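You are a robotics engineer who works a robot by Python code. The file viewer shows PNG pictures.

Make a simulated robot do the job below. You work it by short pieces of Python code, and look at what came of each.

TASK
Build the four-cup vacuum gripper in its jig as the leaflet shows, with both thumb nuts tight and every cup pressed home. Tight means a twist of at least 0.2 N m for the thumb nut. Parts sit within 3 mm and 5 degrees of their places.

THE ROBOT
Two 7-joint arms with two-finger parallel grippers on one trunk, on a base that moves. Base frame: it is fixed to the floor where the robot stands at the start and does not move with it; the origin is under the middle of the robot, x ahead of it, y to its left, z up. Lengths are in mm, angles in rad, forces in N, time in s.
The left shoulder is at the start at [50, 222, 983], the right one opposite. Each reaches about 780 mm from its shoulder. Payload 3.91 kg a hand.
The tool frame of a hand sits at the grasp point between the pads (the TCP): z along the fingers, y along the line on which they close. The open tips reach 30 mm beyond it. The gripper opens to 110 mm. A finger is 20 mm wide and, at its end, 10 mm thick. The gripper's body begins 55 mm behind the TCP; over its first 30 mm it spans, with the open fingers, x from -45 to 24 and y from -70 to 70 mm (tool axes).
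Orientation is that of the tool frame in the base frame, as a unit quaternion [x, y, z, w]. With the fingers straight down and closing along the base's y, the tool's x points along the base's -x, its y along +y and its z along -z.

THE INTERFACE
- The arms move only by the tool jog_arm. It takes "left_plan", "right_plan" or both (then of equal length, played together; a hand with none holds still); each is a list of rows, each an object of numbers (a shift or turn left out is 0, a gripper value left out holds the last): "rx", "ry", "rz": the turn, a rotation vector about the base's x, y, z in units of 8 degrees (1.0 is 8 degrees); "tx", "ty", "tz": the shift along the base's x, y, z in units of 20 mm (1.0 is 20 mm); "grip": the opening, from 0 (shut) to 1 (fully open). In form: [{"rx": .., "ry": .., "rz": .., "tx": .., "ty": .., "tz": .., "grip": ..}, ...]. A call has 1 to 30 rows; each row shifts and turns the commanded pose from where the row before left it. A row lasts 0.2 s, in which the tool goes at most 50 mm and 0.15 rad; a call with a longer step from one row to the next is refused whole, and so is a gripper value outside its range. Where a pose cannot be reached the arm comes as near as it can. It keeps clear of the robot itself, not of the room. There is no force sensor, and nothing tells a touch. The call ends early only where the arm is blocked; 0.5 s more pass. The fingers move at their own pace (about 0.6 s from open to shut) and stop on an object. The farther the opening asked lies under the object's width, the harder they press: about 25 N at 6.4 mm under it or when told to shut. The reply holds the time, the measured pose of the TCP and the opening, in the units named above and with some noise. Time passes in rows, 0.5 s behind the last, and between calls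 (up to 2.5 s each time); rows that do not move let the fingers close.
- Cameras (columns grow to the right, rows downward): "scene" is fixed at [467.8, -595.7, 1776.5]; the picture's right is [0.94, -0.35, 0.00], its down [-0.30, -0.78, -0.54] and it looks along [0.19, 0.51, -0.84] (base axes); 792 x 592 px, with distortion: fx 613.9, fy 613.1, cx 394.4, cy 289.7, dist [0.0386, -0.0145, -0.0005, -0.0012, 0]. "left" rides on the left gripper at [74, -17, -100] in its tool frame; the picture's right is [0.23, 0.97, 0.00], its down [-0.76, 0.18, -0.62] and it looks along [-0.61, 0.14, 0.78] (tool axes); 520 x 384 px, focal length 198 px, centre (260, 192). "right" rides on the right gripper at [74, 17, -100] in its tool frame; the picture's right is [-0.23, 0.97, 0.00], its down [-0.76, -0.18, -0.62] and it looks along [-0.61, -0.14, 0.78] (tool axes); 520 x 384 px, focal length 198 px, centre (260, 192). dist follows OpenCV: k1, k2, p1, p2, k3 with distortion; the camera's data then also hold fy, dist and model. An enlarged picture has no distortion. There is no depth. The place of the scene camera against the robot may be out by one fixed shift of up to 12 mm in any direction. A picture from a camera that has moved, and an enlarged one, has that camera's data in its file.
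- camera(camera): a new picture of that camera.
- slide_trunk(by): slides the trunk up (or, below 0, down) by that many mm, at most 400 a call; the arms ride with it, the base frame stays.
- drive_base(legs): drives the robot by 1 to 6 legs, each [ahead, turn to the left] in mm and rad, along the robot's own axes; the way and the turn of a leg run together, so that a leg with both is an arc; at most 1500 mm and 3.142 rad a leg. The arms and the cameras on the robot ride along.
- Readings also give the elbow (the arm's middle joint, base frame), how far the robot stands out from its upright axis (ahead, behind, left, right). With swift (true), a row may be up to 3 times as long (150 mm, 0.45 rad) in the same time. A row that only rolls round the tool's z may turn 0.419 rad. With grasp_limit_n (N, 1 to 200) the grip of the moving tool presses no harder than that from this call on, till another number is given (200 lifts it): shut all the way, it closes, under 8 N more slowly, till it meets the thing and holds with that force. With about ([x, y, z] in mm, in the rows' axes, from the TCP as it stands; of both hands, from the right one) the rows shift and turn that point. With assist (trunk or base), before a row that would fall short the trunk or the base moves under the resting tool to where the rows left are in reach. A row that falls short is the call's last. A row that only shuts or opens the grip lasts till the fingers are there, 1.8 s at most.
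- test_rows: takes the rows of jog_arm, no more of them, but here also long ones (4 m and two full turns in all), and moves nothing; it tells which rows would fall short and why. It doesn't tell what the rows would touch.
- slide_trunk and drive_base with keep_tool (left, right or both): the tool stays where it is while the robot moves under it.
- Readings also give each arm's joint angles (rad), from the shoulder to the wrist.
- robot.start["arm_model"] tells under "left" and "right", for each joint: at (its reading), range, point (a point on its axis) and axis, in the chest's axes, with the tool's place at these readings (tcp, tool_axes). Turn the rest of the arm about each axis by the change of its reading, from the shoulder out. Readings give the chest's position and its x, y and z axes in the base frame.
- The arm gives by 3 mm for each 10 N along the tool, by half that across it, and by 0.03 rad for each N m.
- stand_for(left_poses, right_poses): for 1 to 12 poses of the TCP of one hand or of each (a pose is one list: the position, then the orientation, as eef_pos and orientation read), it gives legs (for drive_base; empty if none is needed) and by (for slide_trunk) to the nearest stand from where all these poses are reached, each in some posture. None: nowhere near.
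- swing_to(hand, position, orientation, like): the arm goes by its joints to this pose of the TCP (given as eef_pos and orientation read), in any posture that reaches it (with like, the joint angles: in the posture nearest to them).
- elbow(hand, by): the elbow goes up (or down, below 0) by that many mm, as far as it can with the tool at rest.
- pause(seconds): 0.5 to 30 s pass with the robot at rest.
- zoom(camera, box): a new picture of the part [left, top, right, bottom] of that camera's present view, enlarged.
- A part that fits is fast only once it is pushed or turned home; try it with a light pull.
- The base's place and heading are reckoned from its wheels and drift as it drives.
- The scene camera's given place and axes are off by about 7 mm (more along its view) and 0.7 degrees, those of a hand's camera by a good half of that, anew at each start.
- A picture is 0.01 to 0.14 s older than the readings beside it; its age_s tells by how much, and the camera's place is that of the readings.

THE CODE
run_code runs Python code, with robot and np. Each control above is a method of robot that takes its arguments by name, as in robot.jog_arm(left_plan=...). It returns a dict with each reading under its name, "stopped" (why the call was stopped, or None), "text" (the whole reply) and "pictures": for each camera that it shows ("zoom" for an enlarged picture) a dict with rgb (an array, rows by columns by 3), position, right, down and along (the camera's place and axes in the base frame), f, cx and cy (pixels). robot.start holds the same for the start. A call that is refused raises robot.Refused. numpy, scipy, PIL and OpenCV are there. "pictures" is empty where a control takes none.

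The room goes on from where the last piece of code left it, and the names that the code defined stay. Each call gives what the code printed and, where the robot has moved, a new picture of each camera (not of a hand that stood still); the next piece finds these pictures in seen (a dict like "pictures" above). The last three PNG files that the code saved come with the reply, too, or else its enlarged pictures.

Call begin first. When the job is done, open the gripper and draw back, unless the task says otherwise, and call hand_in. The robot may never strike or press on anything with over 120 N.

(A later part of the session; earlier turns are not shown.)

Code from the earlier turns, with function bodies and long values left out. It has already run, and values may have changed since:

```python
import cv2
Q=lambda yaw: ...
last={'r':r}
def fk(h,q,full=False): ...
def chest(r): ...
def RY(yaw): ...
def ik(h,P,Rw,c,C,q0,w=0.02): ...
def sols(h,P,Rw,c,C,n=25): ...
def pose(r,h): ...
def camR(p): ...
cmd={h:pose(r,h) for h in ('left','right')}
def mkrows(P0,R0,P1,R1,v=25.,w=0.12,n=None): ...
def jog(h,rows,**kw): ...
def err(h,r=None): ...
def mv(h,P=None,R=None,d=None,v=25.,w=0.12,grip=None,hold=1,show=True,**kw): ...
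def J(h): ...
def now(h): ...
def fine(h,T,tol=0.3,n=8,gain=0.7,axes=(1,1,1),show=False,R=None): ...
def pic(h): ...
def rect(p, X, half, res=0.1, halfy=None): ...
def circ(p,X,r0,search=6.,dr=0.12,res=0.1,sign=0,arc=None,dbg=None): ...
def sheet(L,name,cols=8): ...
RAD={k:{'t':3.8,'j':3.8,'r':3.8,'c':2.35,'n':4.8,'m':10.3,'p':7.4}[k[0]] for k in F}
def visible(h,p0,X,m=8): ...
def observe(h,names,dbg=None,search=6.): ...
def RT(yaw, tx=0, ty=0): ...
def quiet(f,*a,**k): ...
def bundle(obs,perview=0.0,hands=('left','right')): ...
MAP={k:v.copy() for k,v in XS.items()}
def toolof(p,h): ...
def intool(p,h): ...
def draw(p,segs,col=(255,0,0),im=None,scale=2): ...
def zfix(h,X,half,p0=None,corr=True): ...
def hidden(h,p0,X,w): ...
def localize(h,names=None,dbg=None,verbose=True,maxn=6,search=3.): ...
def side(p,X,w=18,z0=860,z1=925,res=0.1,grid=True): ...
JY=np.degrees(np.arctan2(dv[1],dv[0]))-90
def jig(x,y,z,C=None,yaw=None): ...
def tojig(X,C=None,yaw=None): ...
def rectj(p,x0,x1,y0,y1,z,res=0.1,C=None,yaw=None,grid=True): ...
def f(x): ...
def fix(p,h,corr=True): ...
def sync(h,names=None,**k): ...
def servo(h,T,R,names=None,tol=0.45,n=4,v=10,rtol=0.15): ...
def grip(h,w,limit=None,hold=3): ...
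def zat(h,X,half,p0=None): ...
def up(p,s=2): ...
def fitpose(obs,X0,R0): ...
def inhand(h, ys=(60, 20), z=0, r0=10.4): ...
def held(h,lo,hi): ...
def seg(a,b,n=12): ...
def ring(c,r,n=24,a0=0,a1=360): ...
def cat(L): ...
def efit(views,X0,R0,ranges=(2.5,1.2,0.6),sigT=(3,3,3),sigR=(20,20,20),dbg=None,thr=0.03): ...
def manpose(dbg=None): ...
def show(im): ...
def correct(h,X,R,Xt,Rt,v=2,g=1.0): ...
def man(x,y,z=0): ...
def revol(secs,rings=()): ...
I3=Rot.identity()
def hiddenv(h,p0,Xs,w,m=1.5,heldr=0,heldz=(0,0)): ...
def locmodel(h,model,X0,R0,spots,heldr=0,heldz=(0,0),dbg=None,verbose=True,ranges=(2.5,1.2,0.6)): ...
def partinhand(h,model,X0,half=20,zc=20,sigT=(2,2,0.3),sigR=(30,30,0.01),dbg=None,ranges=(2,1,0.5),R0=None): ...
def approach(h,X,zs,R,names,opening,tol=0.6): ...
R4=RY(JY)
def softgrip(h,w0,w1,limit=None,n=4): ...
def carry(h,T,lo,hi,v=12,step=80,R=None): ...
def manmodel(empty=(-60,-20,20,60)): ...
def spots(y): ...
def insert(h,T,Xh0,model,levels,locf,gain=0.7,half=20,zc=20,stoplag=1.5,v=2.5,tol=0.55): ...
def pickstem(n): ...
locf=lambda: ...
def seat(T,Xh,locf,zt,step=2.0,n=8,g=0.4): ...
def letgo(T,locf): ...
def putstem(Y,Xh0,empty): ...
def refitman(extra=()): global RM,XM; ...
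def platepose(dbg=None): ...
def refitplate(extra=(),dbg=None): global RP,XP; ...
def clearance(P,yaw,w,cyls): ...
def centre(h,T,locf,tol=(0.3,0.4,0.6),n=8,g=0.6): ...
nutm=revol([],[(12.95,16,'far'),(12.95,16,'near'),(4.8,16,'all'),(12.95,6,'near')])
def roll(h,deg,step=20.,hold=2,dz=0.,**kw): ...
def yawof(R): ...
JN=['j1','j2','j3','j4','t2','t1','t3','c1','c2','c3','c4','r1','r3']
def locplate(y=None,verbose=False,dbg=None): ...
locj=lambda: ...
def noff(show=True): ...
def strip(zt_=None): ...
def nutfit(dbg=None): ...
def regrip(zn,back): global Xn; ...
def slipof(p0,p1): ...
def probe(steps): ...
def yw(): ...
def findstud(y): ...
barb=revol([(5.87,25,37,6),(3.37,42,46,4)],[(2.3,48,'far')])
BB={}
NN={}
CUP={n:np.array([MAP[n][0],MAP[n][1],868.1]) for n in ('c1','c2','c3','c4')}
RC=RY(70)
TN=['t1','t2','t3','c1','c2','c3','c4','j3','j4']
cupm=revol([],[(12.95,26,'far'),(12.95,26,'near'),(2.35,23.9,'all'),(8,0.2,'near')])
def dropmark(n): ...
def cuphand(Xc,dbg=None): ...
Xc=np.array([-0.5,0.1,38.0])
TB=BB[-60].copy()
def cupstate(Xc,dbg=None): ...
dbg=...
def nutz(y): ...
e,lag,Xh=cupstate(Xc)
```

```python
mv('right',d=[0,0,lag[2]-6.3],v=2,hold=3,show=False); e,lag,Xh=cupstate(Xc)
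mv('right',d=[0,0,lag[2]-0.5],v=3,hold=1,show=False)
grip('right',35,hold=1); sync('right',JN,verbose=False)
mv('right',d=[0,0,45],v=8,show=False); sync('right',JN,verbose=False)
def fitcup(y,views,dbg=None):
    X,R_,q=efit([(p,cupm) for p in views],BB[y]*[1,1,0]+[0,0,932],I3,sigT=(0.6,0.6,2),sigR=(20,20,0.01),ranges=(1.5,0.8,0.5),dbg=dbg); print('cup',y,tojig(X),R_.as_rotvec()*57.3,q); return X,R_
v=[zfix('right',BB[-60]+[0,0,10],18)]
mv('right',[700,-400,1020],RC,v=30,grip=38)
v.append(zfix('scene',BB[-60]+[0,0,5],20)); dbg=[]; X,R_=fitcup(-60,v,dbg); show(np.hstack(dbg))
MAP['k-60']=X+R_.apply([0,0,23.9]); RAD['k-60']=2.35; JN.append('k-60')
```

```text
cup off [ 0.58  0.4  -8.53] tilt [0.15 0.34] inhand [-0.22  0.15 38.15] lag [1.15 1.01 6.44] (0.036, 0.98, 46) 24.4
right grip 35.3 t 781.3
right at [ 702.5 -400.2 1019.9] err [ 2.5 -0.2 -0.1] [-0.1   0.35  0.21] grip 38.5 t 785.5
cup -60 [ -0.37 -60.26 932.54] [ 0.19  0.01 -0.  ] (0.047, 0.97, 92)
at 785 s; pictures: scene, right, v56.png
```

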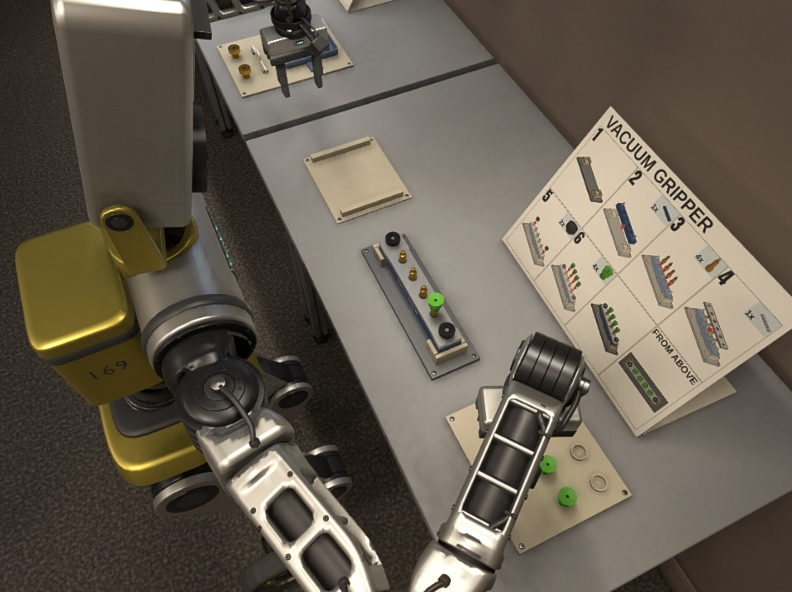

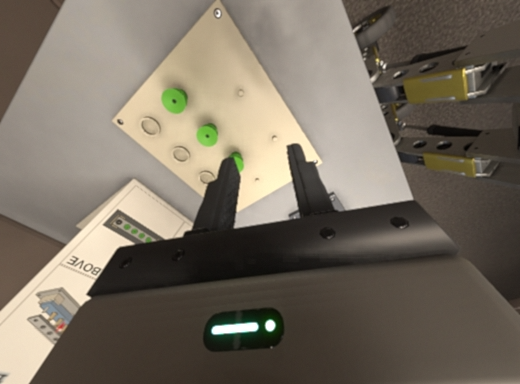

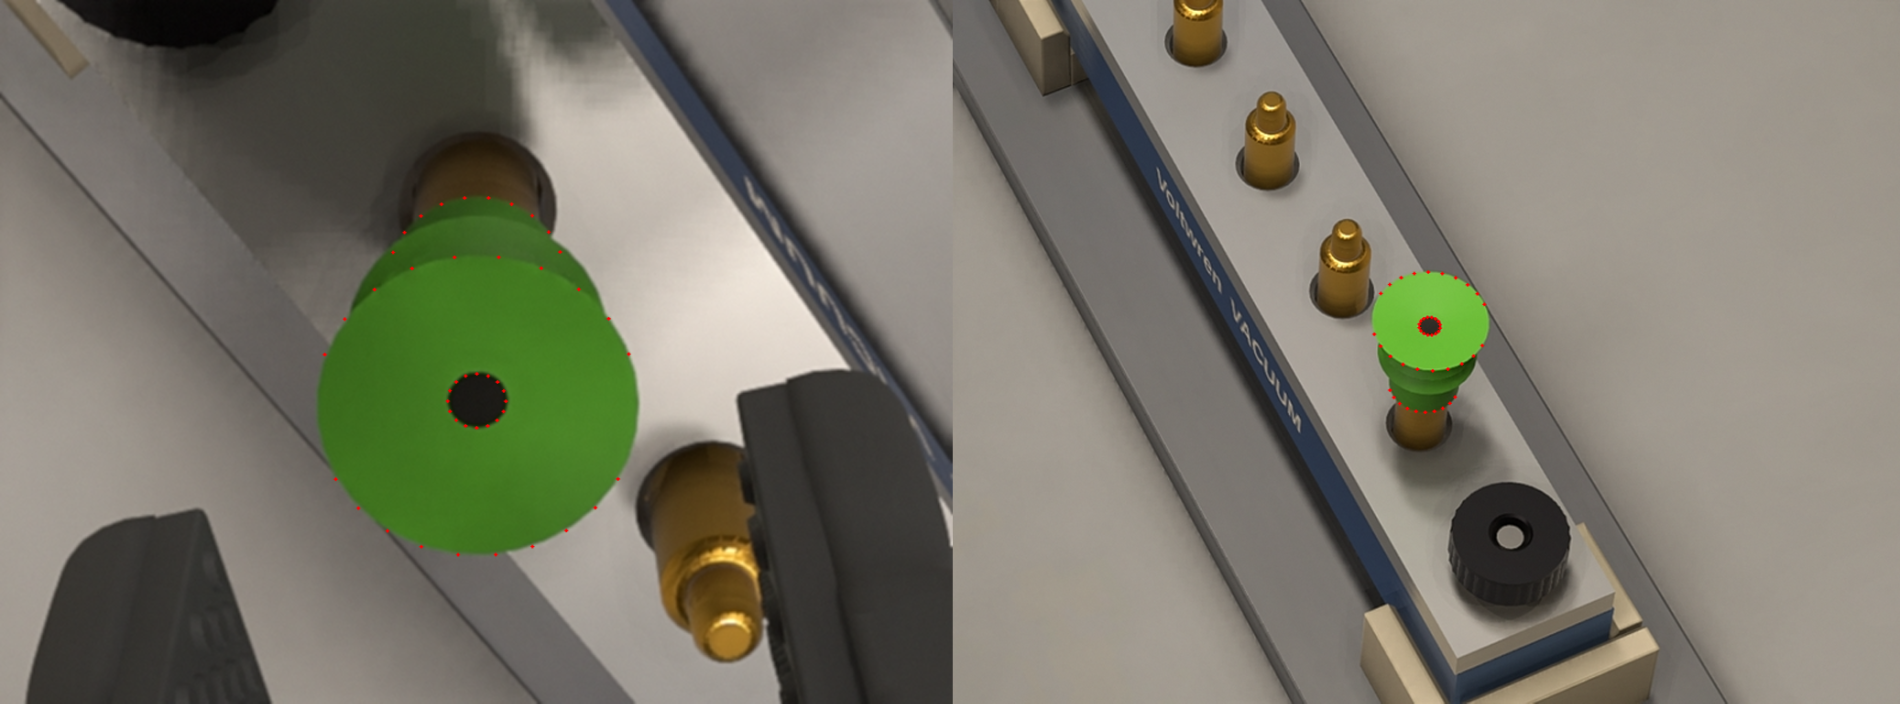

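```python
KC={-60:X.copy()}
def refbarb(y):
    X,R_,q=efit([(zfix('scene',BB[y]-[0,0,10],16),barb)],BB[y]*[1,1,0]+[0,0,892.4],I3,sigT=(1,1,0.02),sigR=(0.1,0.1,0.01),ranges=(1.2,0.7,0.4)); print('barb',y,tojig(X),q); BB[y]=X+[0,0,48]
def pickcup(n):
    P,R=approach('right',CUP[n],[985,950,925,906],RC,TN,38,tol=0.7)
    softgrip('right',33,24,limit=15); held('right',23,27)
    P,R,_=localize('right',TN,verbose=False); Xe=R.inv().apply(CUP[n]-P); dropmark(n)
    mv('right',d=[0,0,12],v=3,show=False); Xh,Rh,q=cuphand(Xe); print('expected',Xe,'fit',Xh,Rh.apply([0,0,1])*57.3,q)
    mv('right',d=[0,0,95],v=12,show=False); held('right',23,27)
    return np.array([Xh[0],Xh[1],Xe[2]])
def asmloc(y,dbg=None,verbose=False):
    L=[]; sp=[]
    for yy in sorted(KC)[-2:]:
        c_=KC[yy]; L+= [ring(c_+[0,0,26],12.95,32),ring(c_+[0,0,23.9],2.35,12)]; sp.append((c_+[0,0,25],17))
    if y==-20:
        L+=[ring(NN[-102]+[0,0,16],12.95,32),ring(NN[-102]+[0,0,16],4.8,12)]; sp.append((NN[-102]+[0,0,16],17))
    pts,tan=cat(L); C0=BB[y]
    return locmodel('right',(pts-C0,tan),C0,I3,sp,heldr=13,heldz=(10,38),verbose=verbose,dbg=dbg)
Y=-20; refbarb(Y); Xc=pickcup('c2'); TB=BB[Y].copy()
carry('right',[TB[0],TB[1],1013],23,27,v=12)
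mv('right',[TB[0],TB[1],985],v=6,hold=2,show=False); P,R,_=sync('right',JN); dbg=[]
asmloc(Y,dbg,True); print(tojig(P)); show(np.hstack(dbg))
```

```text
barb -20 [  0.32 -19.6  892.4 ] (0.05, 0.87, 30)
right approach [ 764.22 -369.77  906.41] err [ 0.15 -0.14  0.41] [0.17 0.3  0.16]
right grip 24.7
expected [-0.14  0.02 38.05] fit [-0.26  0.08 38.22] [ -0.11   0.02 -57.3 ] (0.034, 1.0, 46)
right loc [706.54 -99.96 984.68] -cmd [ 0.72 -1.88 -0.32] rot [ 0.03 -0.04 -0.41] | read-cmd [ 2.08 -2.72  1.1 ] | corr [-0.26 -0.47 -1.14  0.24  0.32  0.09] ['k-60', 'j4'] res 0.01
right locm [  0.67 -21.4  984.81] -cmd [-0.25  0.12  0.12] rot [ 0.07  0.08 -0.15] corr [-0.52 -0.37 -1.04] [ 1.43  1.8  -2.58] (0.186, 0.62, 87)
[  0.91 -21.53 984.68]
at 804 s; pictures: scene, right, v57.png
```

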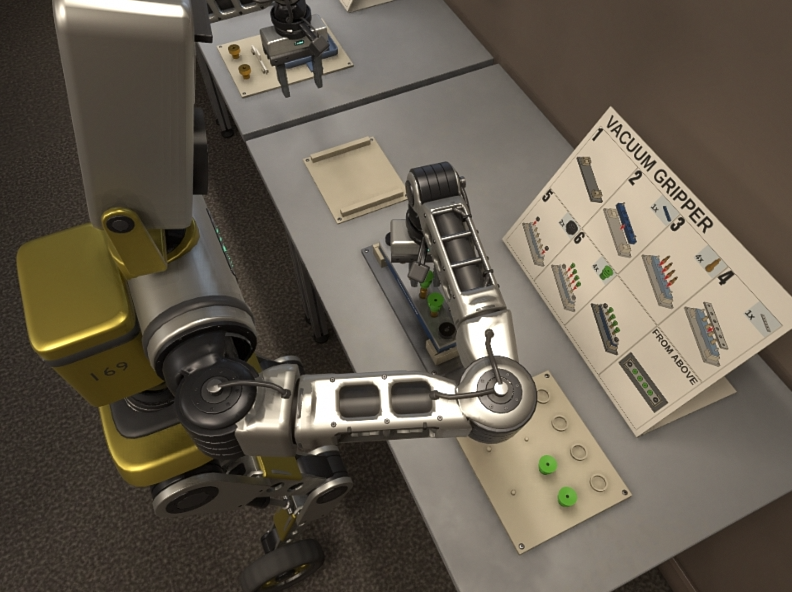

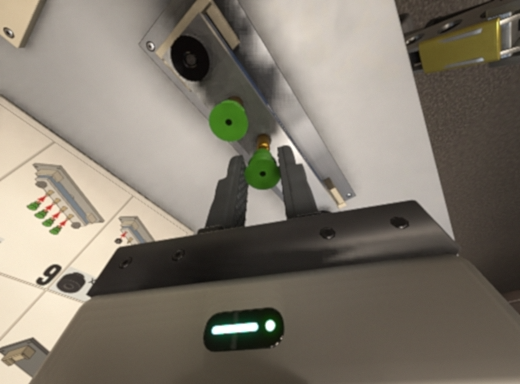

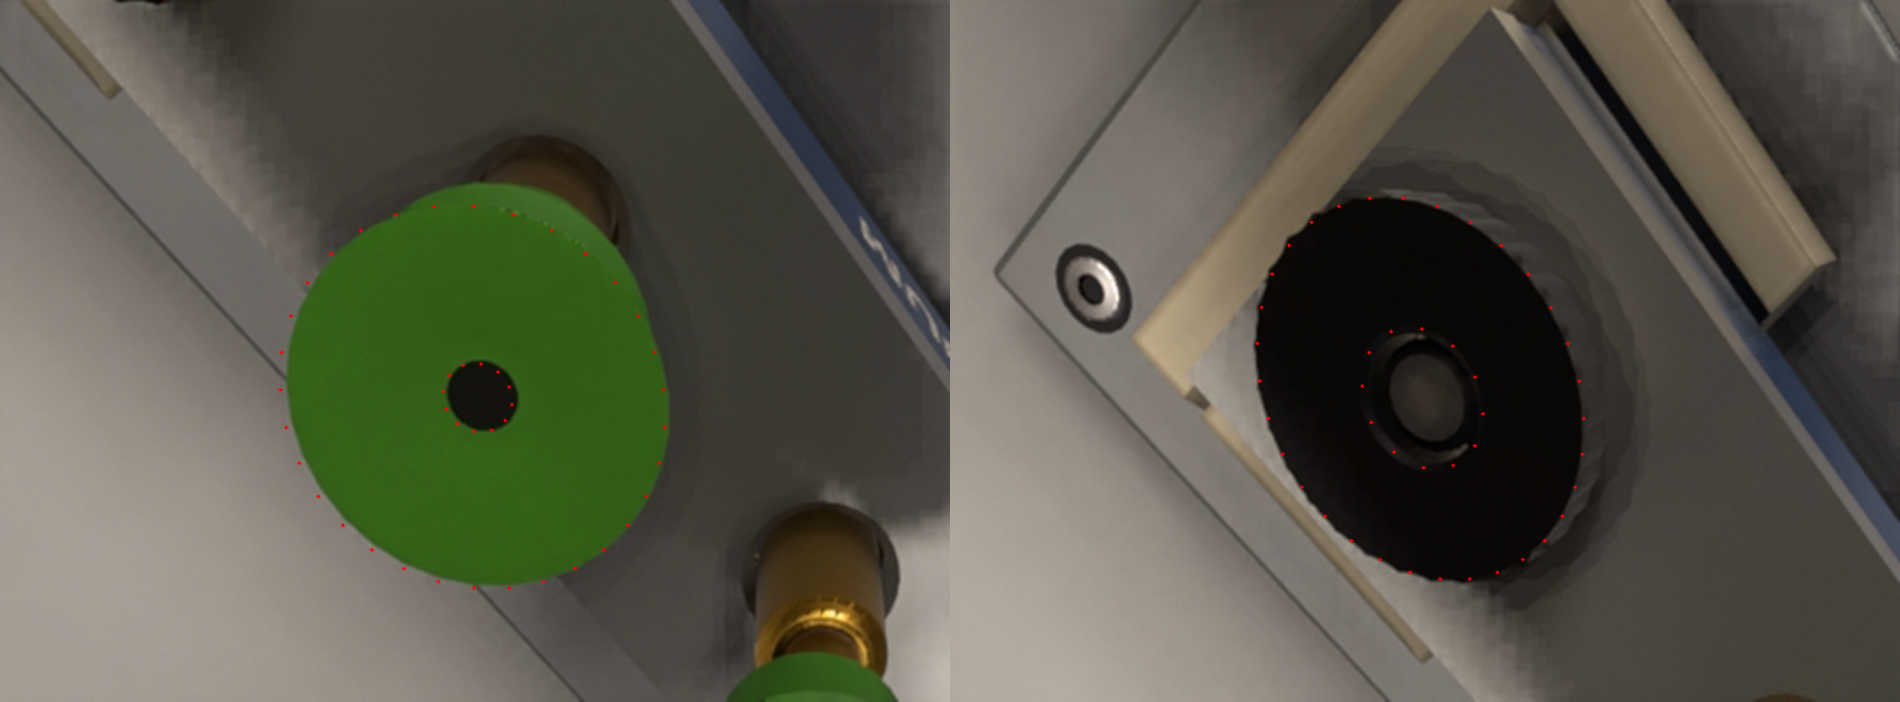

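```python
def putcup(Y,Xc):
    e,lag,Xh=cupstate(Xc)
    for i in range(5):
        mv('right',d=[-0.7*e[0],-0.7*e[1],0.9*(1.8-e[2])],v=2,hold=2,show=False); e,lag,Xh=cupstate(Xc)
        if np.hypot(e[0],e[1])<0.55: break
    l0=[lag[2]]
    for i in range(10):
        mv('right',d=[-0.4*e[0],-0.4*e[1],-2.0],v=2,hold=2,show=False); e,lag,Xh=cupstate(Xc)
        if e[2]>-7: l0.append(lag[2])
        if lag[2]-np.median(l0)>2.3 or np.abs(Xh-Xc).max()>1: break
    l0=float(np.median(l0)); print(' free lag',l0)
    assert e[2]<-7 and np.abs(Xh-Xc).max()<1
    grip('right',0,limit=200,hold=2)
    mv('right',d=[0,0,lag[2]-l0-6.5],v=1.5,hold=3,show=False); e,lag,Xh=cupstate(Xc); ez=e[2]
    print(' pull')
    mv('right',d=[0,0,lag[2]-l0+1.2],v=2.5,hold=2,show=False); e,lag,Xh=cupstate(Xc)
    mv('right',d=[0,0,0.8],v=2.5,hold=2,show=False); e,lag,Xh=cupstate(Xc); print(' rose',round(e[2]-ez,2),'pull mm',round(l0-lag[2],2))
    mv('right',d=[0,0,lag[2]-l0-6.5],v=2,hold=3,show=False); e,lag,Xh=cupstate(Xc)
    mv('right',d=[0,0,lag[2]-l0-0.5],v=3,hold=1,show=False)
    grip('right',35,hold=1); sync('right',JN,verbose=False)
    mv('right',d=[0,0,45],v=8,show=False); sync('right',JN)
    v=[zfix('right',BB[Y]+[0,0,10],18)]
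    mv('right',[700,-400,1020],RC,v=30,grip=38,show=False)
    v.append(zfix('scene',BB[Y]+[0,0,5],20)); dbg=[]; X,R_=fitcup(Y,v,dbg); KC[Y]=X
    MAP[f'k{Y}']=X+R_.apply([0,0,23.9]); RAD[f'k{Y}']=2.35; JN.append(f'k{Y}')
    for yy in KC:
        if yy!=Y:
            k=f'k{yy}'; c_,rad,sc_,rms=circ(zfix('scene',MAP[k],15),MAP[k],2.35,search=2,sign=1,dr=0.06)
            if rms<0.05: print(' mark',k,c_-MAP[k]); MAP[k]=c_
    return dbg
dbg=putcup(Y,Xc); show(np.hstack(dbg))
```

```text
cup off [ 0.49 -1.52  6.08] tilt [0.45 0.02] inhand [-0.19  0.14 38.2 ] lag [0. 0. 0.] (0.041, 1.0, 46) 24.7
  cup off [0.23 0.95 2.39] tilt [0.33 0.1 ] inhand [-0.2   0.07 38.21] lag [0.05 1.44 0.18] (0.047, 1.0, 46) 24.7
  cup off [ 0.65 -0.51  2.98] tilt [ 0.48 -0.11] inhand [-0.16  0.17 38.18] lag [0.69 0.54 1.27] (0.038, 0.98, 46) 24.7
  cup off [-0.61  0.02  1.15] tilt [0.32 0.17] inhand [-0.11  0.07 38.18] lag [-0.18  0.84  0.5 ] (0.039, 0.98, 46) 24.7
  cup off [ 0.13 -0.21  2.23] tilt [ 0.47 -0.01] inhand [-0.16  0.15 38.19] lag [0.19 0.55 1.  ] (0.039, 1.0, 46) 24.7
  cup off [-0.22 -0.38  0.25] tilt [1.24 0.09] inhand [ 0.09  0.47 38.06] lag [0.27 0.42 0.89] (0.039, 0.93, 46) 24.7
  cup off [ 0.3   0.6  -1.75] tilt [0.79 0.11] inhand [-0.02  0.26 38.12] lag [0.5  1.22 0.95] (0.04, 0.93, 46) 24.7
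  cup off [-0.13  0.21 -4.15] tilt [0.43 0.04] inhand [-0.16  0.11 38.19] lag [0.01 0.99 0.62] (0.044, 1.0, 46) 24.7
  cup off [ 0.05  0.4  -6.73] tilt [0.33 0.06] inhand [-0.2   0.08 38.22] lag [0.07 1.26 0.08] (0.04, 1.0, 46) 24.7
  cup off [ 0.18  0.34 -8.2 ] tilt [0.26 0.1 ] inhand [-0.18  0.07 38.21] lag [0.19 1.38 0.58] (0.041, 1.0, 46) 24.7
  cup off [ 0.02 -0.08 -9.19] tilt [0.25 0.05] inhand [-0.18  0.06 38.21] lag [0.11 1.07 1.6 ] (0.041, 1.0, 46) 24.7
  cup off [ 0.16 -0.21 -9.01] tilt [0.19 0.19] inhand [-0.11  0.05 38.2 ] lag [0.21 0.98 3.77] (0.038, 1.0, 46) 24.7
 free lag 0.8853018559200336
right grip 24.5 t 814.2
  cup off [ 0.07  0.06 -8.77] tilt [0.11 0.5 ] inhand [-0.06  0.07 38.2 ] lag [0.04 1.43 7.63] (0.039, 1.0, 46) 24.5
 pull
  cup off [ 0.12 -0.17 -8.55] tilt [0.28 0.55] inhand [-0.15  0.06 38.19] lag [ 0.23  1.27 -0.11] (0.037, 1.0, 46) 24.5
  cup off [ 0.12 -0.2  -8.51] tilt [0.27 0.45] inhand [-0.19  0.05 38.19] lag [ 0.23  1.17 -0.87] (0.036, 1.0, 46) 24.5
 rose 0.25 pull mm 1.75
  cup off [ 0.44  0.02 -9.22] tilt [0.08 0.56] inhand [-0.12  0.04 38.19] lag [0.44 1.44 6.68] (0.037, 0.98, 46) 24.5
right grip 35.3 t 820.7
right loc [ 705.96  -98.51 1013.89] -cmd [-0.25 -0.39 -0.08] rot [ 0.08 -0.11 -0.02] | read-cmd [ 0.59 -0.78 -1.06] | corr [ 0.56 -1.12 -0.17  2.23 -0.49 -1.05] ['k-60', 'j4', 'j1'] res 0.04
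cup -20 [  0.03 -20.17 932.72] [ 0.2   0.06 -0.  ] (0.048, 0.97, 92)
 mark k-60 [0.06 0.   0.  ]
at 825 s; pictures: scene, right, v58.png
```

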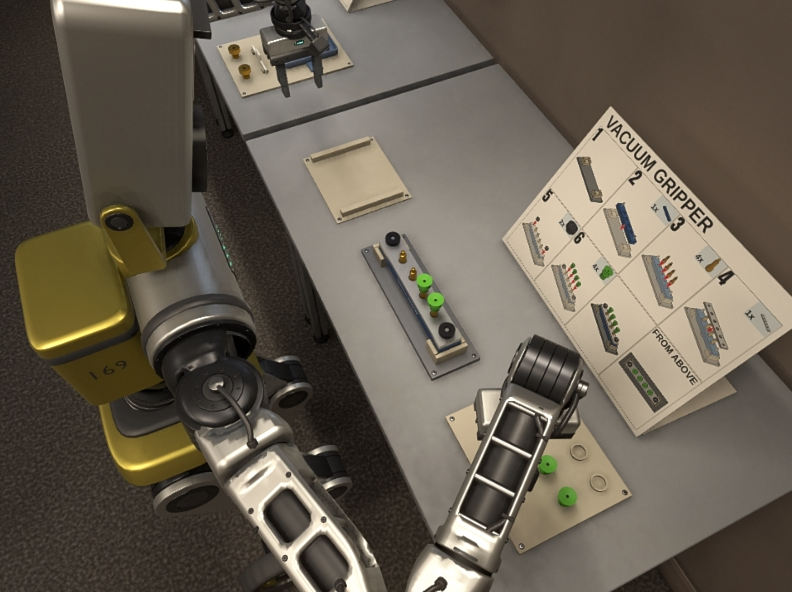

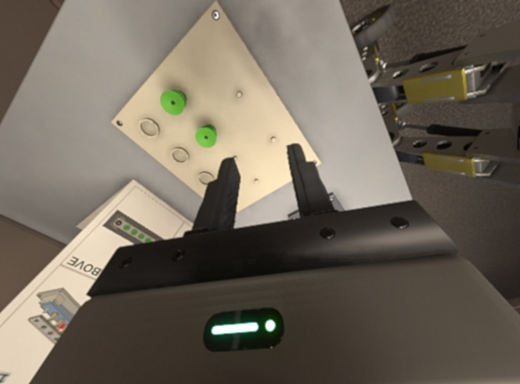

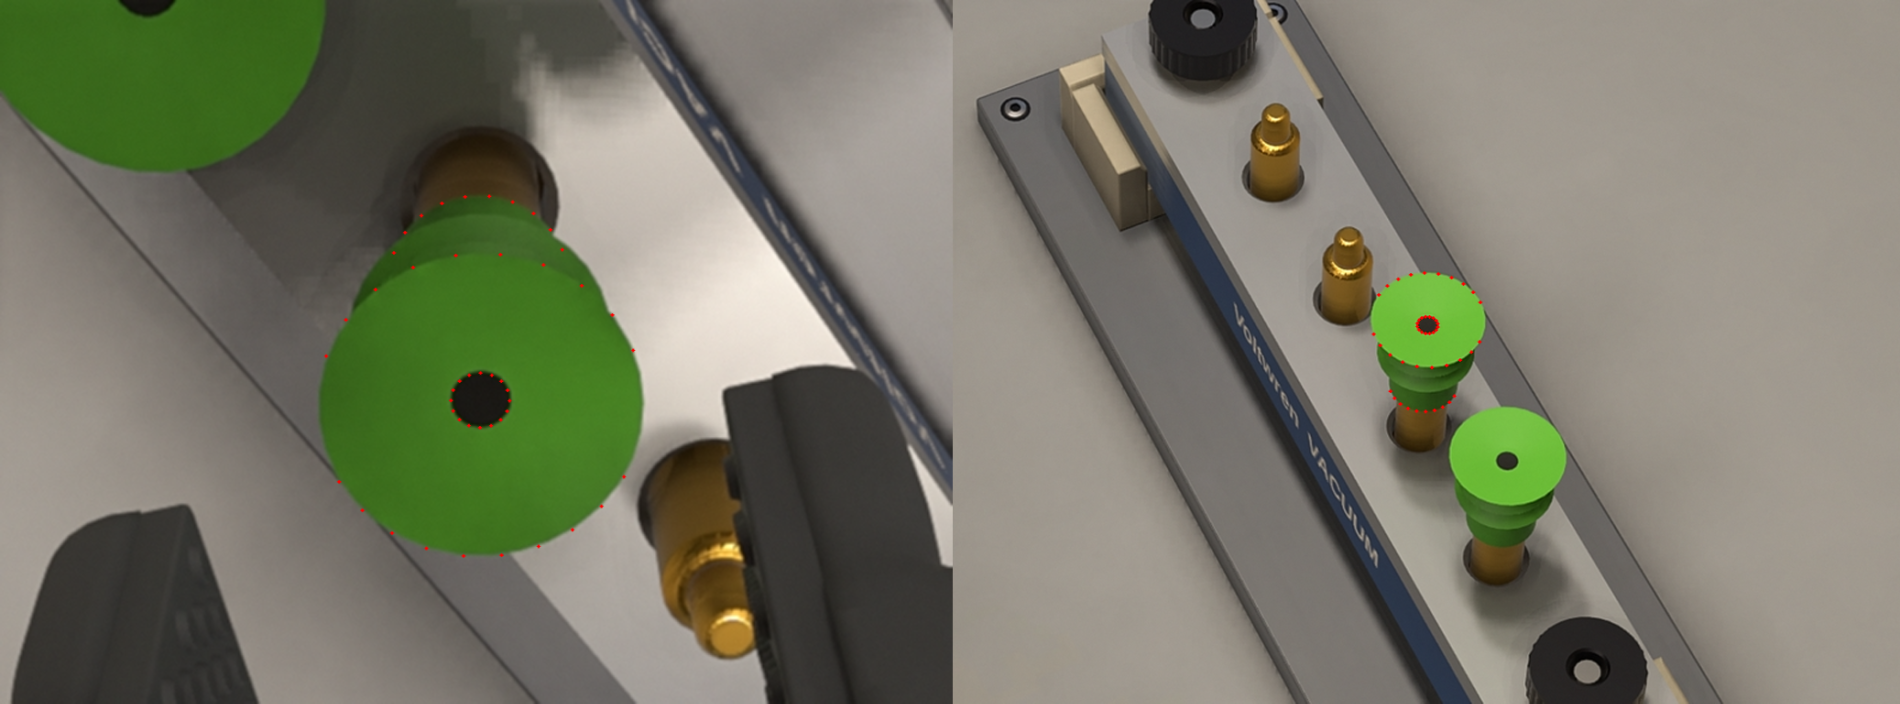

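```python
Y=20; refbarb(Y); Xc=pickcup('c3'); TB=BB[Y].copy()
carry('right',[TB[0],TB[1],1013],23,27,v=12)
mv('right',[TB[0],TB[1],985],v=6,hold=2,show=False); P,R,_=sync('right',JN)
dbg=putcup(Y,Xc); show(np.hstack(dbg))
```

```text
barb 20 [  0.26  20.13 892.4 ] (0.07, 0.97, 30)
right approach [ 768.04 -419.9   906.58] err [ 0.57 -0.5   0.58] [ 0.08 -0.14  0.13]
right grip 24.4
expected [-0.62  0.16 38.79] fit [-0.61 -0.17 38.77] [ -0.27   0.48 -57.3 ] (0.043, 0.98, 45)
right loc [701.75 -60.68 986.29] -cmd [-1.3  -2.24  1.29] rot [ 0.21  0.25 -0.53] | read-cmd [-0.65 -3.26  0.9 ] | corr [ 0.92 -0.8  -0.63  0.17  0.3   0.28] ['k-60', 'k-20', 'j1'] res 0.05
  cup off [-1.05 -1.6   7.15] tilt [-0.12  0.29] inhand [-0.53 -0.15 38.75] lag [-0. -0.  0.] (0.042, 0.96, 46) 24.4
  cup off [-1.23  0.07  2.29] tilt [-0.26  0.32] inhand [-0.55 -0.24 38.75] lag [-0.96  0.56 -0.03] (0.041, 0.98, 46) 24.4
  cup off [-0.38  0.24  1.68] tilt [-0.19  0.29] inhand [-0.53 -0.21 38.73] lag [-0.93  0.78 -0.22] (0.041, 0.98, 46) 24.4
  cup off [-0.29  0.26 -0.52] tilt [-0.18  0.29] inhand [-0.53 -0.2  38.74] lag [-0.99  0.88 -0.41] (0.04, 0.93, 46) 24.4
  cup off [ 0.39 -0.12 -1.99] tilt [-0.35  0.31] inhand [-0.59 -0.22 38.76] lag [-0.53  0.62  0.14] (0.035, 0.98, 46) 24.4
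  cup off [-0.26  0.34 -5.21] tilt [-0.33  0.24] inhand [-0.56 -0.24 38.74] lag [-1.01  0.99 -1.1 ] (0.036, 1.0, 46) 24.4
  cup off [ 0.54  0.12 -7.22] tilt [-0.22  0.27] inhand [-0.58 -0.23 38.76] lag [-0.24  0.91 -1.1 ] (0.041, 1.0, 46) 24.4
  cup off [ 0.1  -0.8  -8.47] tilt [-0.22  0.28] inhand [-0.57 -0.22 38.75] lag [-0.47  0.05 -0.36] (0.036, 1.0, 46) 24.4
  cup off [-0.09 -0.39 -8.38] tilt [-0.24  0.16] inhand [-0.57 -0.23 38.74] lag [-0.62  0.08  1.73] (0.038, 1.0, 46) 24.4
  cup off [-0.03 -0.22 -8.43] tilt [-0.17  0.42] inhand [-0.45 -0.19 38.74] lag [-0.6   0.2   3.67] (0.039, 1.0, 46) 24.4
 free lag -0.3173813218677992
right grip 24.6 t 855.2
  cup off [ 0.33  0.06 -8.58] tilt [0.1  0.67] inhand [-0.33 -0.14 38.74] lag [-0.12  0.59  6.03] (0.037, 1.0, 46) 24.6
 pull
  cup off [ 0.39 -0.08 -8.37] tilt [0.13 0.87] inhand [-0.43 -0.16 38.76] lag [-0.02  0.61 -1.29] (0.039, 1.0, 46) 24.6
  cup off [ 0.4  -0.09 -8.35] tilt [0.08 0.8 ] inhand [-0.44 -0.18 38.75] lag [-0.02  0.57 -2.07] (0.041, 1.0, 46) 24.6
 rose 0.23 pull mm 1.75
  cup off [ 0.39  0.24 -8.61] tilt [0.14 1.06] inhand [-0.25 -0.14 38.76] lag [-0.06  0.97  5.94] (0.041, 1.0, 46) 24.6
right grip 35.0 t 861.5
right loc [ 703.37  -58.24 1015.38] -cmd [-1.04  0.46 -0.43] rot [-0.05 -0.08  0.02] | read-cmd [ 0.19 -1.1  -1.11] | corr [ 0.01 -0.96  0.91  2.02  0.15 -0.8 ] ['k-60', 'k-20', 'j1'] res 0.05
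cup 20 [  0.13  19.43 932.72] [0.15 0.13 0.  ] (0.033, 0.97, 92)
 mark k-60 [0.09 0.08 0.  ]
 mark k-20 [-0.04  0.    0.  ]
at 866 s; pictures: scene, v59.png
```

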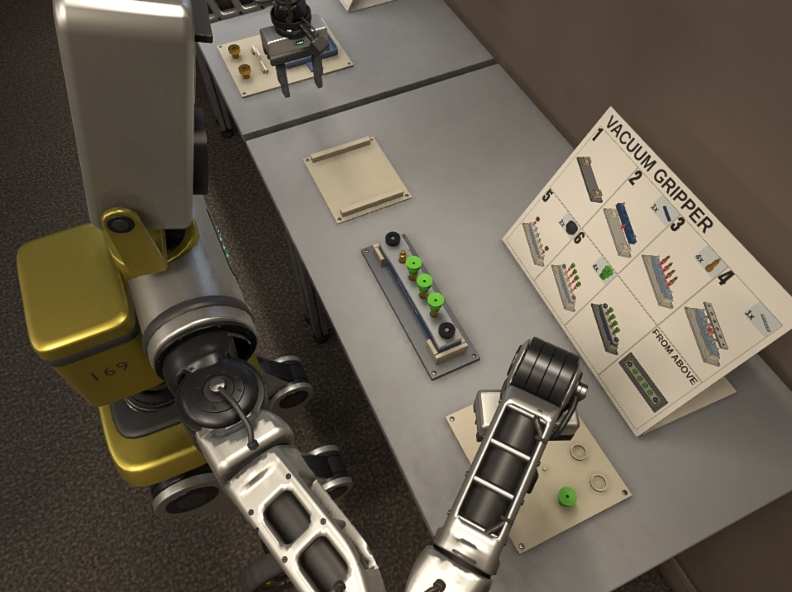

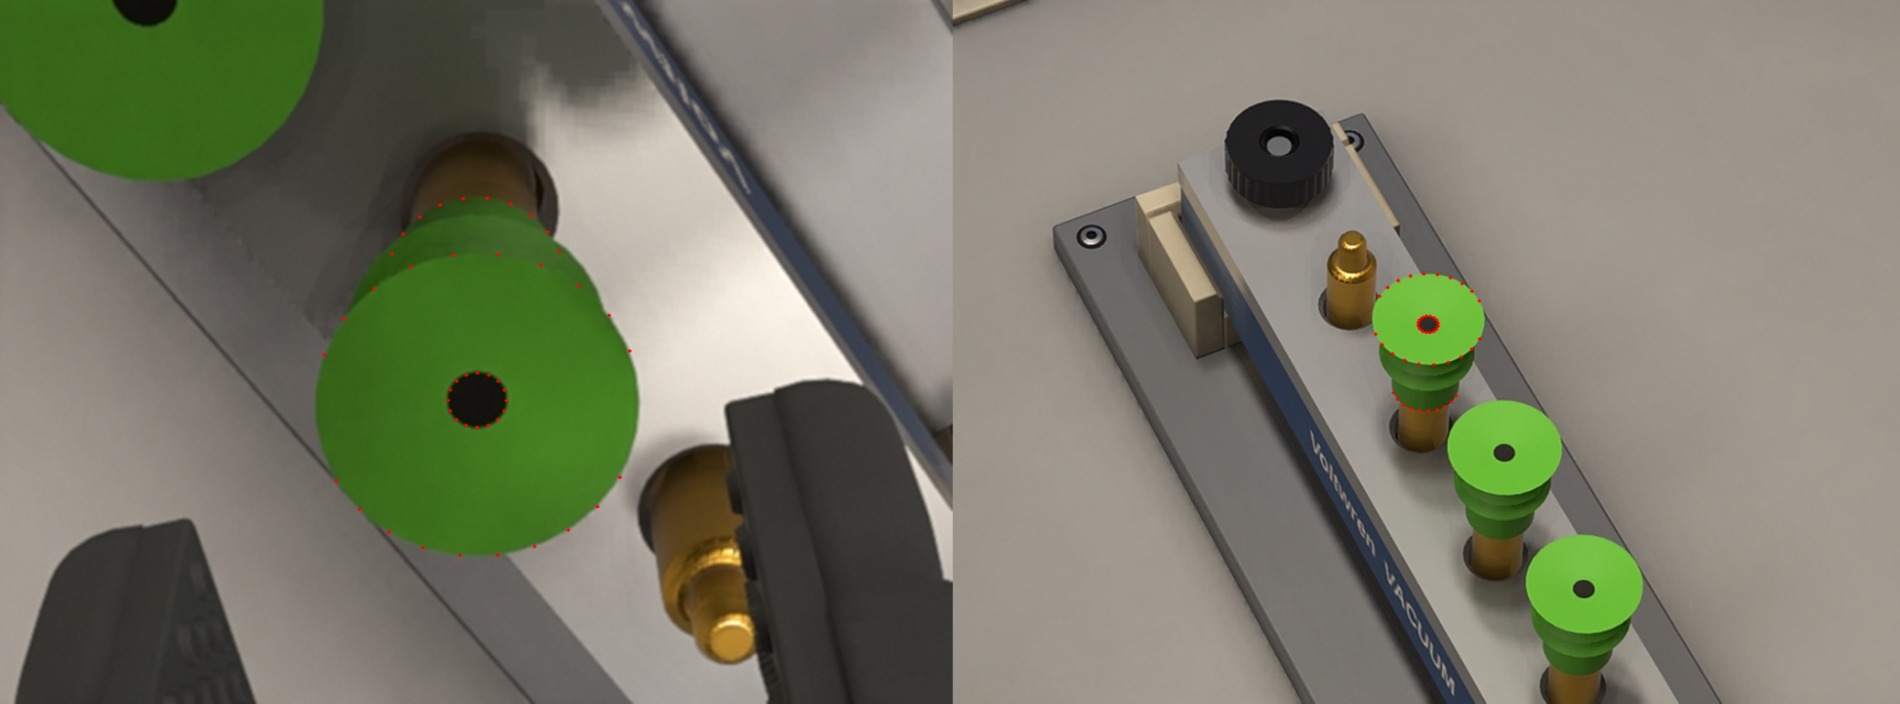

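```python
Y=60; refbarb(Y); Xc=pickcup('c4'); TB=BB[Y].copy()
carry('right',[TB[0],TB[1],1013],23,27,v=12)
mv('right',[TB[0],TB[1],985],v=6,hold=2,show=False); P,R,_=sync('right',JN)
dbg=putcup(Y,Xc); show(np.hstack(dbg))
```

```text
barb 60 [  0.35  60.14 892.4 ] (0.047, 0.93, 29)
right approach [ 770.57 -468.99  905.49] err [-0.31  0.19 -0.51] [ 0.   -0.1   0.13]
right grip 24.7
expected [ 0.15 -0.1  37.43] fit [ 0.04  0.38 37.52] [ -0.14  -0.72 -57.3 ] (0.05, 1.0, 45)
right loc [698.63 -20.8  986.  ] -cmd [-1.76 -2.28  1.  ] rot [ 0.04 -0.02 -0.6 ] | read-cmd [-1.1  -3.28  0.7 ] | corr [ 0.33 -1.43  0.59 -0.1  -0.33 -0.51] ['k-20', 'k20', 'j1'] res 0.02
  cup off [-2.11 -2.2   8.12] tilt [ 0.62 -0.03] inhand [ 0.09  0.42 37.48] lag [ 0. -0. -0.] (0.037, 0.98, 46) 24.7
  cup off [-0.41 -1.06  2.72] tilt [ 0.61 -0.04] inhand [ 0.1   0.42 37.48] lag [ 0.22 -0.39  0.29] (0.036, 0.98, 46) 24.7
  cup off [ 0.9  -0.47  1.54] tilt [ 0.69 -0.1 ] inhand [ 0.07  0.44 37.52] lag [ 1.27 -0.58 -0.03] (0.038, 0.98, 46) 24.7
  cup off [-0.08 -0.12  1.65] tilt [ 0.59 -0.01] inhand [ 0.12  0.42 37.47] lag [ 0.89 -0.51 -0.2 ] (0.032, 0.98, 46) 24.7
  cup off [ 0.03  0.41 -0.73] tilt [ 0.62 -0.01] inhand [ 0.1   0.42 37.47] lag [ 0.99 -0.02 -0.58] (0.038, 0.96, 46) 24.7
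  cup off [-0.12 -0.34 -3.1 ] tilt [0.63 0.04] inhand [ 0.11  0.39 37.48] lag [ 0.86 -0.59 -0.94] (0.034, 0.98, 46) 24.7
  cup off [-0.03 -0.21 -4.42] tilt [0.6  0.05] inhand [ 0.08  0.34 37.49] lag [ 0.9  -0.6  -0.25] (0.035, 1.0, 46) 24.7
  cup off [-0.66  0.41 -6.74] tilt [0.44 0.02] inhand [ 0.08  0.35 37.5 ] lag [ 0.15 -0.08 -0.56] (0.037, 1.0, 46) 24.7
  cup off [-0.67  0.31 -7.58] tilt [0.43 0.02] inhand [ 0.07  0.35 37.5 ] lag [-0.13 -0.01  0.6 ] (0.037, 1.0, 46) 24.7
  cup off [ 0.1  -0.37 -7.69] tilt [0.51 0.53] inhand [ 0.3   0.35 37.5 ] lag [ 0.37 -0.34  2.49] (0.038, 0.98, 46) 24.7
 free lag -0.5609292069643743
right grip 24.3 t 900.1
  cup off [ 0.25 -0.25 -7.88] tilt [0.67 0.31] inhand [ 0.35  0.35 37.49] lag [ 0.63 -0.38  5.74] (0.035, 0.93, 46) 24.3
 pull
  cup off [ 0.28 -0.35 -7.49] tilt [0.93 0.38] inhand [ 0.34  0.34 37.48] lag [ 0.86 -0.42 -1.39] (0.036, 0.93, 46) 24.3
  cup off [ 0.26 -0.19 -7.23] tilt [0.93 0.34] inhand [ 0.32  0.35 37.49] lag [ 0.82 -0.29 -1.91] (0.031, 0.93, 46) 24.3
 rose 0.65 pull mm 1.35
  cup off [ 0.28 -0.21 -7.65] tilt [0.89 0.54] inhand [ 0.45  0.35 37.48] lag [ 0.81 -0.23  5.51] (0.035, 0.93, 46) 24.3
right grip 35.1 t 906.5
right loc [ 700.39  -19.17 1014.75] -cmd [-0.92  0.05 -0.53] rot [-0.02 -0.04  0.06] | read-cmd [ 0.49 -0.67 -0.68] | corr [-0.15 -0.74  0.86  1.57 -0.48  0.2 ] ['k-20', 'k20', 'j1', 'j2', 'r3'] res 0.16
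cup 60 [ -0.07  59.51 932.45] [0.06 0.15 0.  ] (0.025, 0.97, 92)
 mark k-60 [-0.07 -0.04  0.  ]
 mark k-20 [-0.01  0.02  0.  ]
 mark k20 [-0.04  0.    0.  ]
at 911 s; pictures: scene, right, v60.png
```

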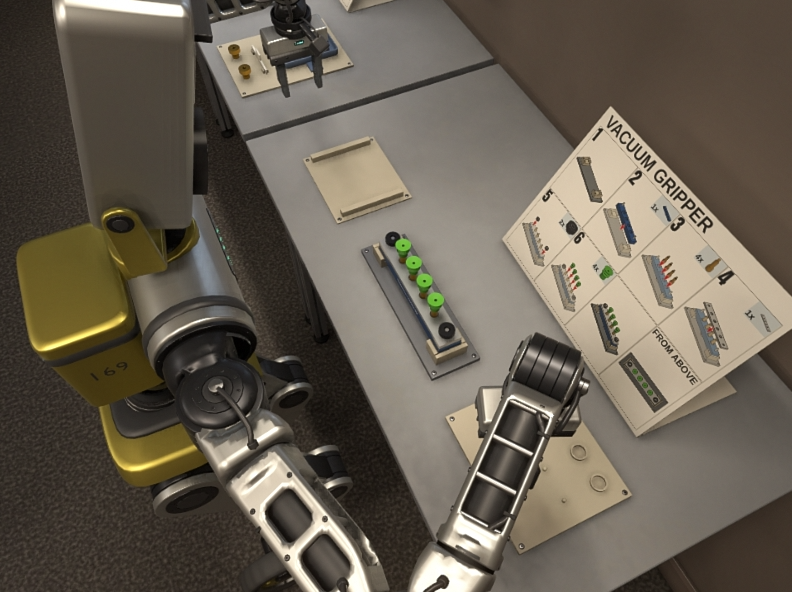

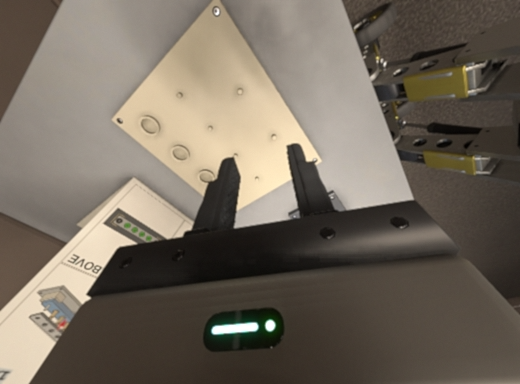

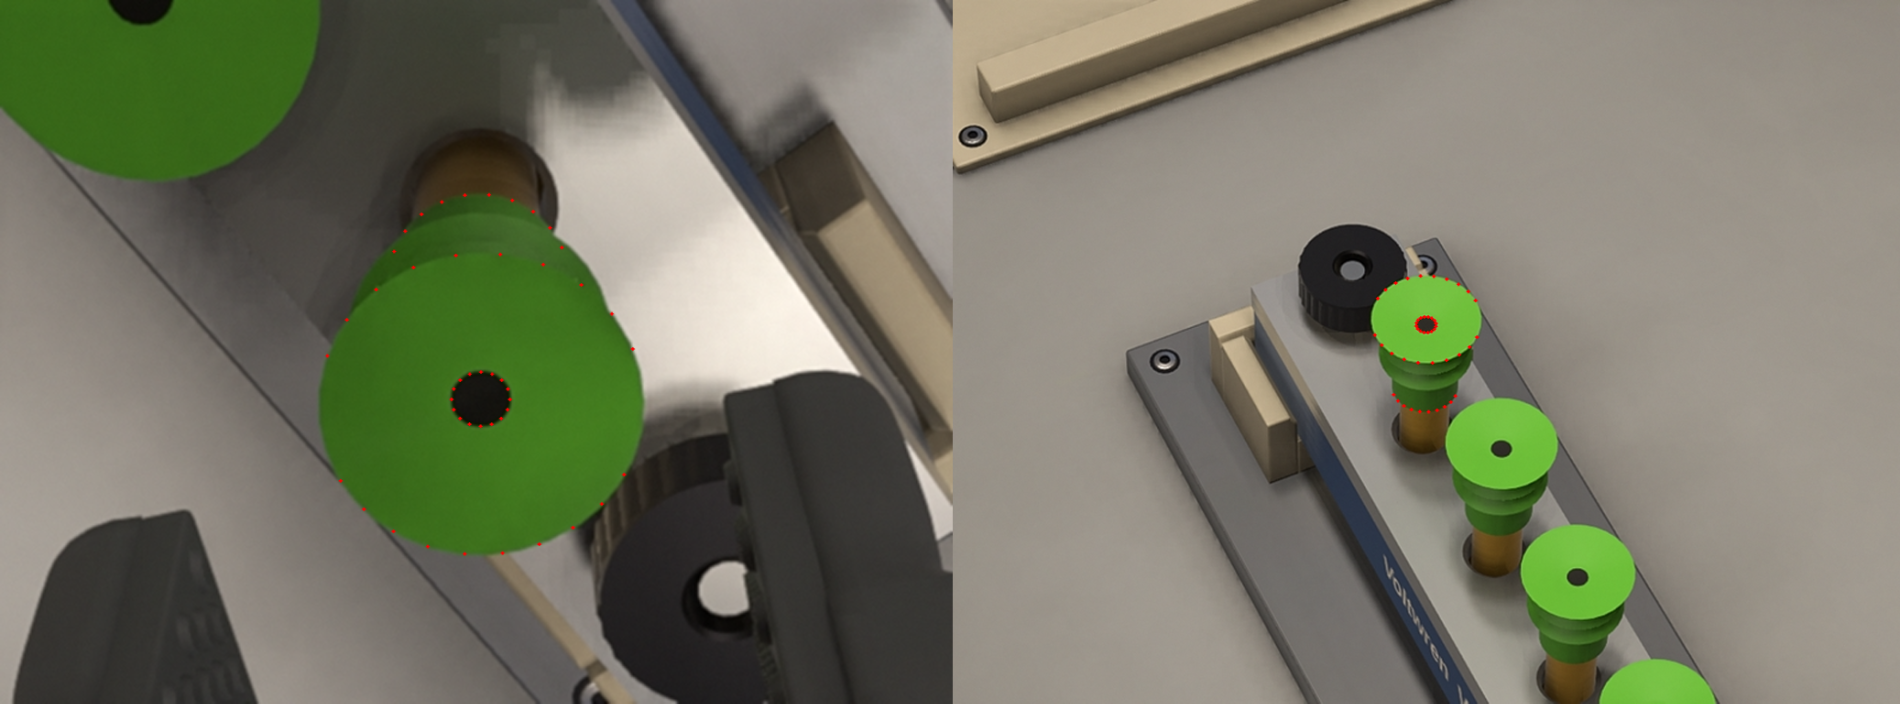

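```python
JN2=['j1','j2','j3','j4','r3','r1','k-60','k-20','k20']
mv('right',[KC[60][0],KC[60][1],1015],RC,v=25,hold=1,show=False,grip=36); sync('right',JN2,verbose=False)
P,R=approach('right',KC[60],[1005,985,970.3],RC,JN2,36,tol=0.6)
softgrip('right',32,24,limit=200); P,R,_=sync('right',JN2); Xc=np.array([0,0,P[2]-932.3]); TB=BB[60].copy()
def look():
    p0=intool(pic('right'),'right'); p=intool(zat('right',np.array([0,0,Xc[2]+12]),14,p0),'right')
    c_,rad,sc_,rms=circ(p,np.array([0,0,Xc[2]+18.3]),7.5,search=2.5,dr=0.05,arc=(-70,90)); print('    plate hole in hand frame',c_[:2],round(rad,2),round(rms,3)); return p['rgb']
ims=[]
mv('right',d=[0,0,-7],v=1.5,hold=3,show=False); e,lag,Xh=cupstate(Xc); ims.append(look())
mv('right',d=[0,0,7],v=2.5,hold=2,show=False); e,lag,Xh=cupstate(Xc); ims.append(look()); ez=e[2]
for i in range(4):
    mv('right',d=[0,0,1.0],v=2.5,hold=2,show=False); e,lag,Xh=cupstate(Xc); im=look()
    if e[2]-ez>1.0: break
ims.append(im)
mv('right',d=[0,0,-(i+1)-6.5],v=1.5,hold=3,show=False); e,lag,Xh=cupstate(Xc)
mv('right',d=[0,0,6],v=3,hold=1,show=False); grip('right',35,hold=1); sync('right',JN2,verbose=False)
mv('right',d=[0,0,48],v=8,show=False)
show(np.hstack(ims))
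```

```text
right approach [699.68 -19.23 970.49] err [-0.34 -0.05  0.19] [-0.04 -0.04  0.04]
right grip 24.3
right loc [699.72 -19.17 970.37] -cmd [ 0.04  0.06 -0.12] rot [-0.02 -0.01 -0.01] | read-cmd [ 0.02  0.43 -0.99] | corr [ 0.68 -1.    1.12 -0.38 -0.33 -0.02] ['k-20', 'k20', 'j1'] res 0.02
  cup off [-0.16 -0.32 -8.66] tilt [-0.16  0.55] inhand [ 0.13 -0.12 38.03] lag [0.39 0.29 6.4 ] (0.035, 1.0, 46) 24.3
    plate hole in hand frame [0.32 0.59] 6.95 0.128
  cup off [-0.21 -0.55 -8.36] tilt [-0.17  0.41] inhand [-0.05 -0.14 38.01] lag [ 0.37  0.07 -0.32] (0.032, 1.0, 46) 24.3
    plate hole in hand frame [-0.33 -0.06] 7.66 0.021
  cup off [-0.15 -0.58 -8.14] tilt [-0.19  0.35] inhand [-0.07 -0.14 38.01] lag [ 0.44  0.04 -1.11] (0.043, 1.0, 46) 24.3
    plate hole in hand frame [-0.23  0.06] 7.66 0.032
  cup off [-0.2  -0.48 -7.79] tilt [-0.16  0.32] inhand [-0.09 -0.13 38.  ] lag [ 0.4   0.12 -1.75] (0.038, 1.0, 46) 24.3
    plate hole in hand frame [-0.2   0.08] 7.63 0.027
  cup off [-0.48 -0.2  -7.43] tilt [-0.13  0.36] inhand [-0.1  -0.14 38.01] lag [ 0.15  0.42 -2.39] (0.037, 1.0, 46) 24.3
    plate hole in hand frame [-0.1   0.04] 7.62 0.03
  cup off [-0.43  0.04 -7.22] tilt [-0.2   0.27] inhand [-0.09 -0.14 38.02] lag [ 0.15  0.59 -3.17] (0.036, 1.0, 46) 24.3
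    plate hole in hand frame [0.25 0.79] 6.83 0.13
  cup off [-0.05 -0.6  -8.11] tilt [-0.31  0.06] inhand [-0.1  -0.1  38.01] lag [ 0.45 -0.18  6.43] (0.038, 1.0, 46) 24.3
right grip 35.3 t 929.7
at 932 s; pictures: scene, right, v61.png
```

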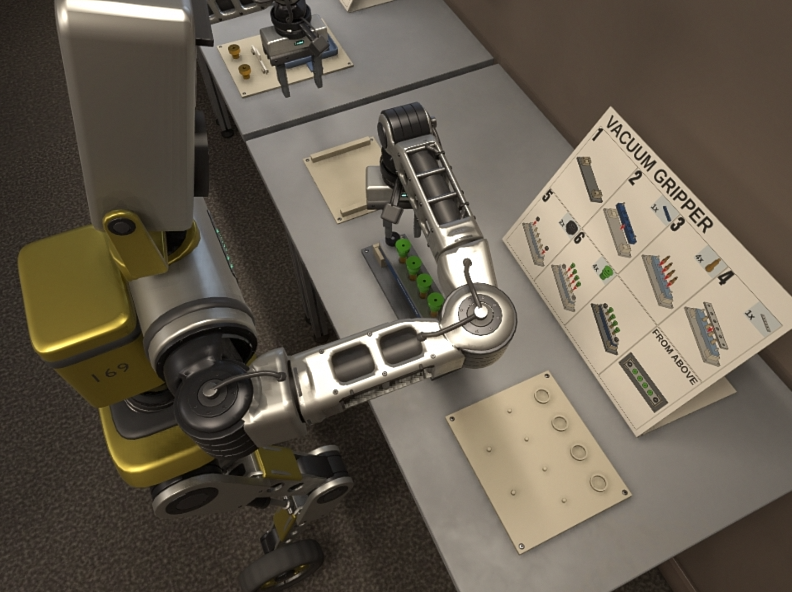

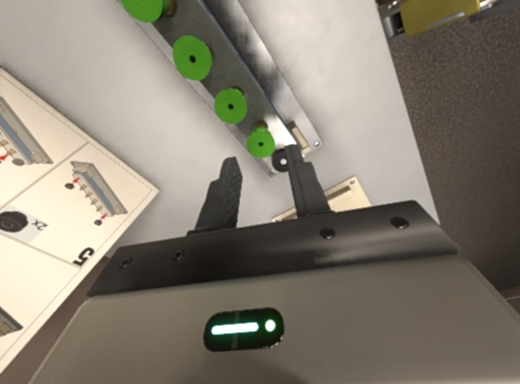

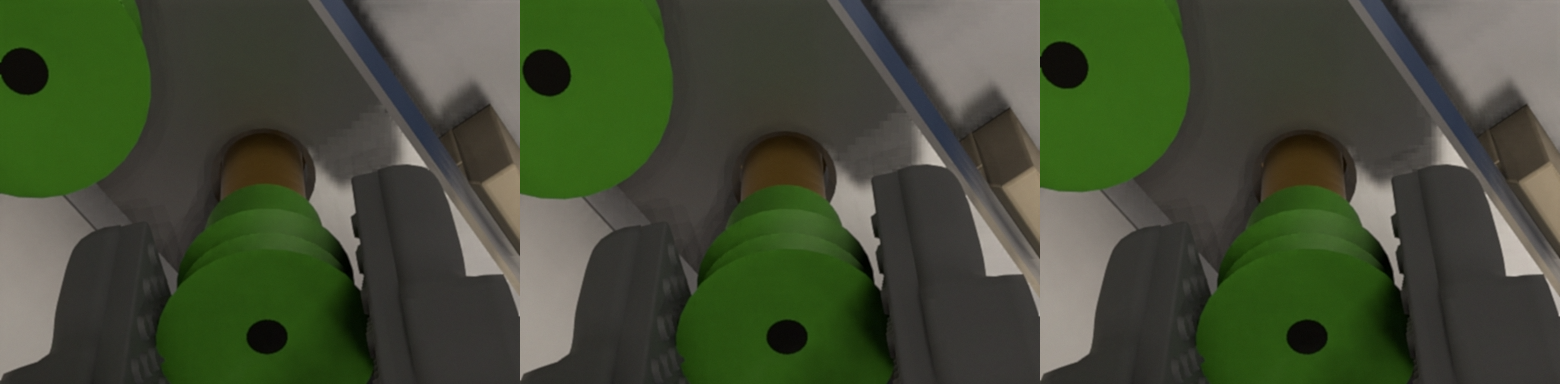

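```python
mv('right',jig(-55,-10,1025),R4,v=25,grip=110,hold=2)
mv('right',jig(-60,-10,985),RT(JY,0,-28),v=12,hold=2); print(last['r']['text'][last['r']['text'].find('right_eef'):][:420])
sync('right',['j1','j2','j3','j4'])
L=[]; FV={}
for y in (60,20,-20,-60):
    FV[y]=zfix('right',KC[y]+[0,0,5],26); L.append(side(FV[y],KC[y],w=16,z0=905,z1=968))
show(np.hstack(L))
p=zfix('right',jig(0,0,920),(25,130,30)); show(cv2.rotate(up(p),cv2.ROTATE_180))
NV2={y:zfix('right',NN[y]+[0,0,3],24) for y in (102,-102)}
show(np.hstack([side(NV2[y],NN[y],w=26,z0=875,z1=942) for y in (102,-102)]))
```

```text
right at [ 650.5  -92.5 1022.8] err [ 0.53 -0.22 -2.2 ] [ 0.   -0.11 -0.37] grip 110.1 t 934.4
right at [645.3 -92.7 985. ] err [ 0.32 -0.08  0.  ] [ 0.16  0.21 -0.33] grip 110.1 t 935.9
right_eef_pos: [645.3, -92.7, 985.0]
right_orientation: [-0.03, 0.97, 0.009, 0.24]
right_grip_width: 110.1
right_joint angles: [1.689, 0.407, -1.574, 2.37, 1.227, -1.707, 1.946]
right_elbow: [664.6, -368.8, 1164.0]
right joints allow a turn about the tool's z of: [1.222, -5.061]
trunk travel left (down, up): [-375.0, 107.0]
robot x, y, heading: [317.4, -67.8, 0.073]
stands out: [419.0, 293.0, 576.0, 379.0]
chest posi
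right loc [645.46 -92.9  984.62] -cmd [ 0.48 -0.28 -0.38] rot [ 0.06  0.11 -0.34] | read-cmd [ 0.32 -0.08  0.  ] | corr [ 0.31 -1.22 -0.12 -1.08 -0.13  0.02] ['j1', 'j3'] res 0.0
at 936 s; pictures: scene, right, v62.png, v63.png, v64.png
```

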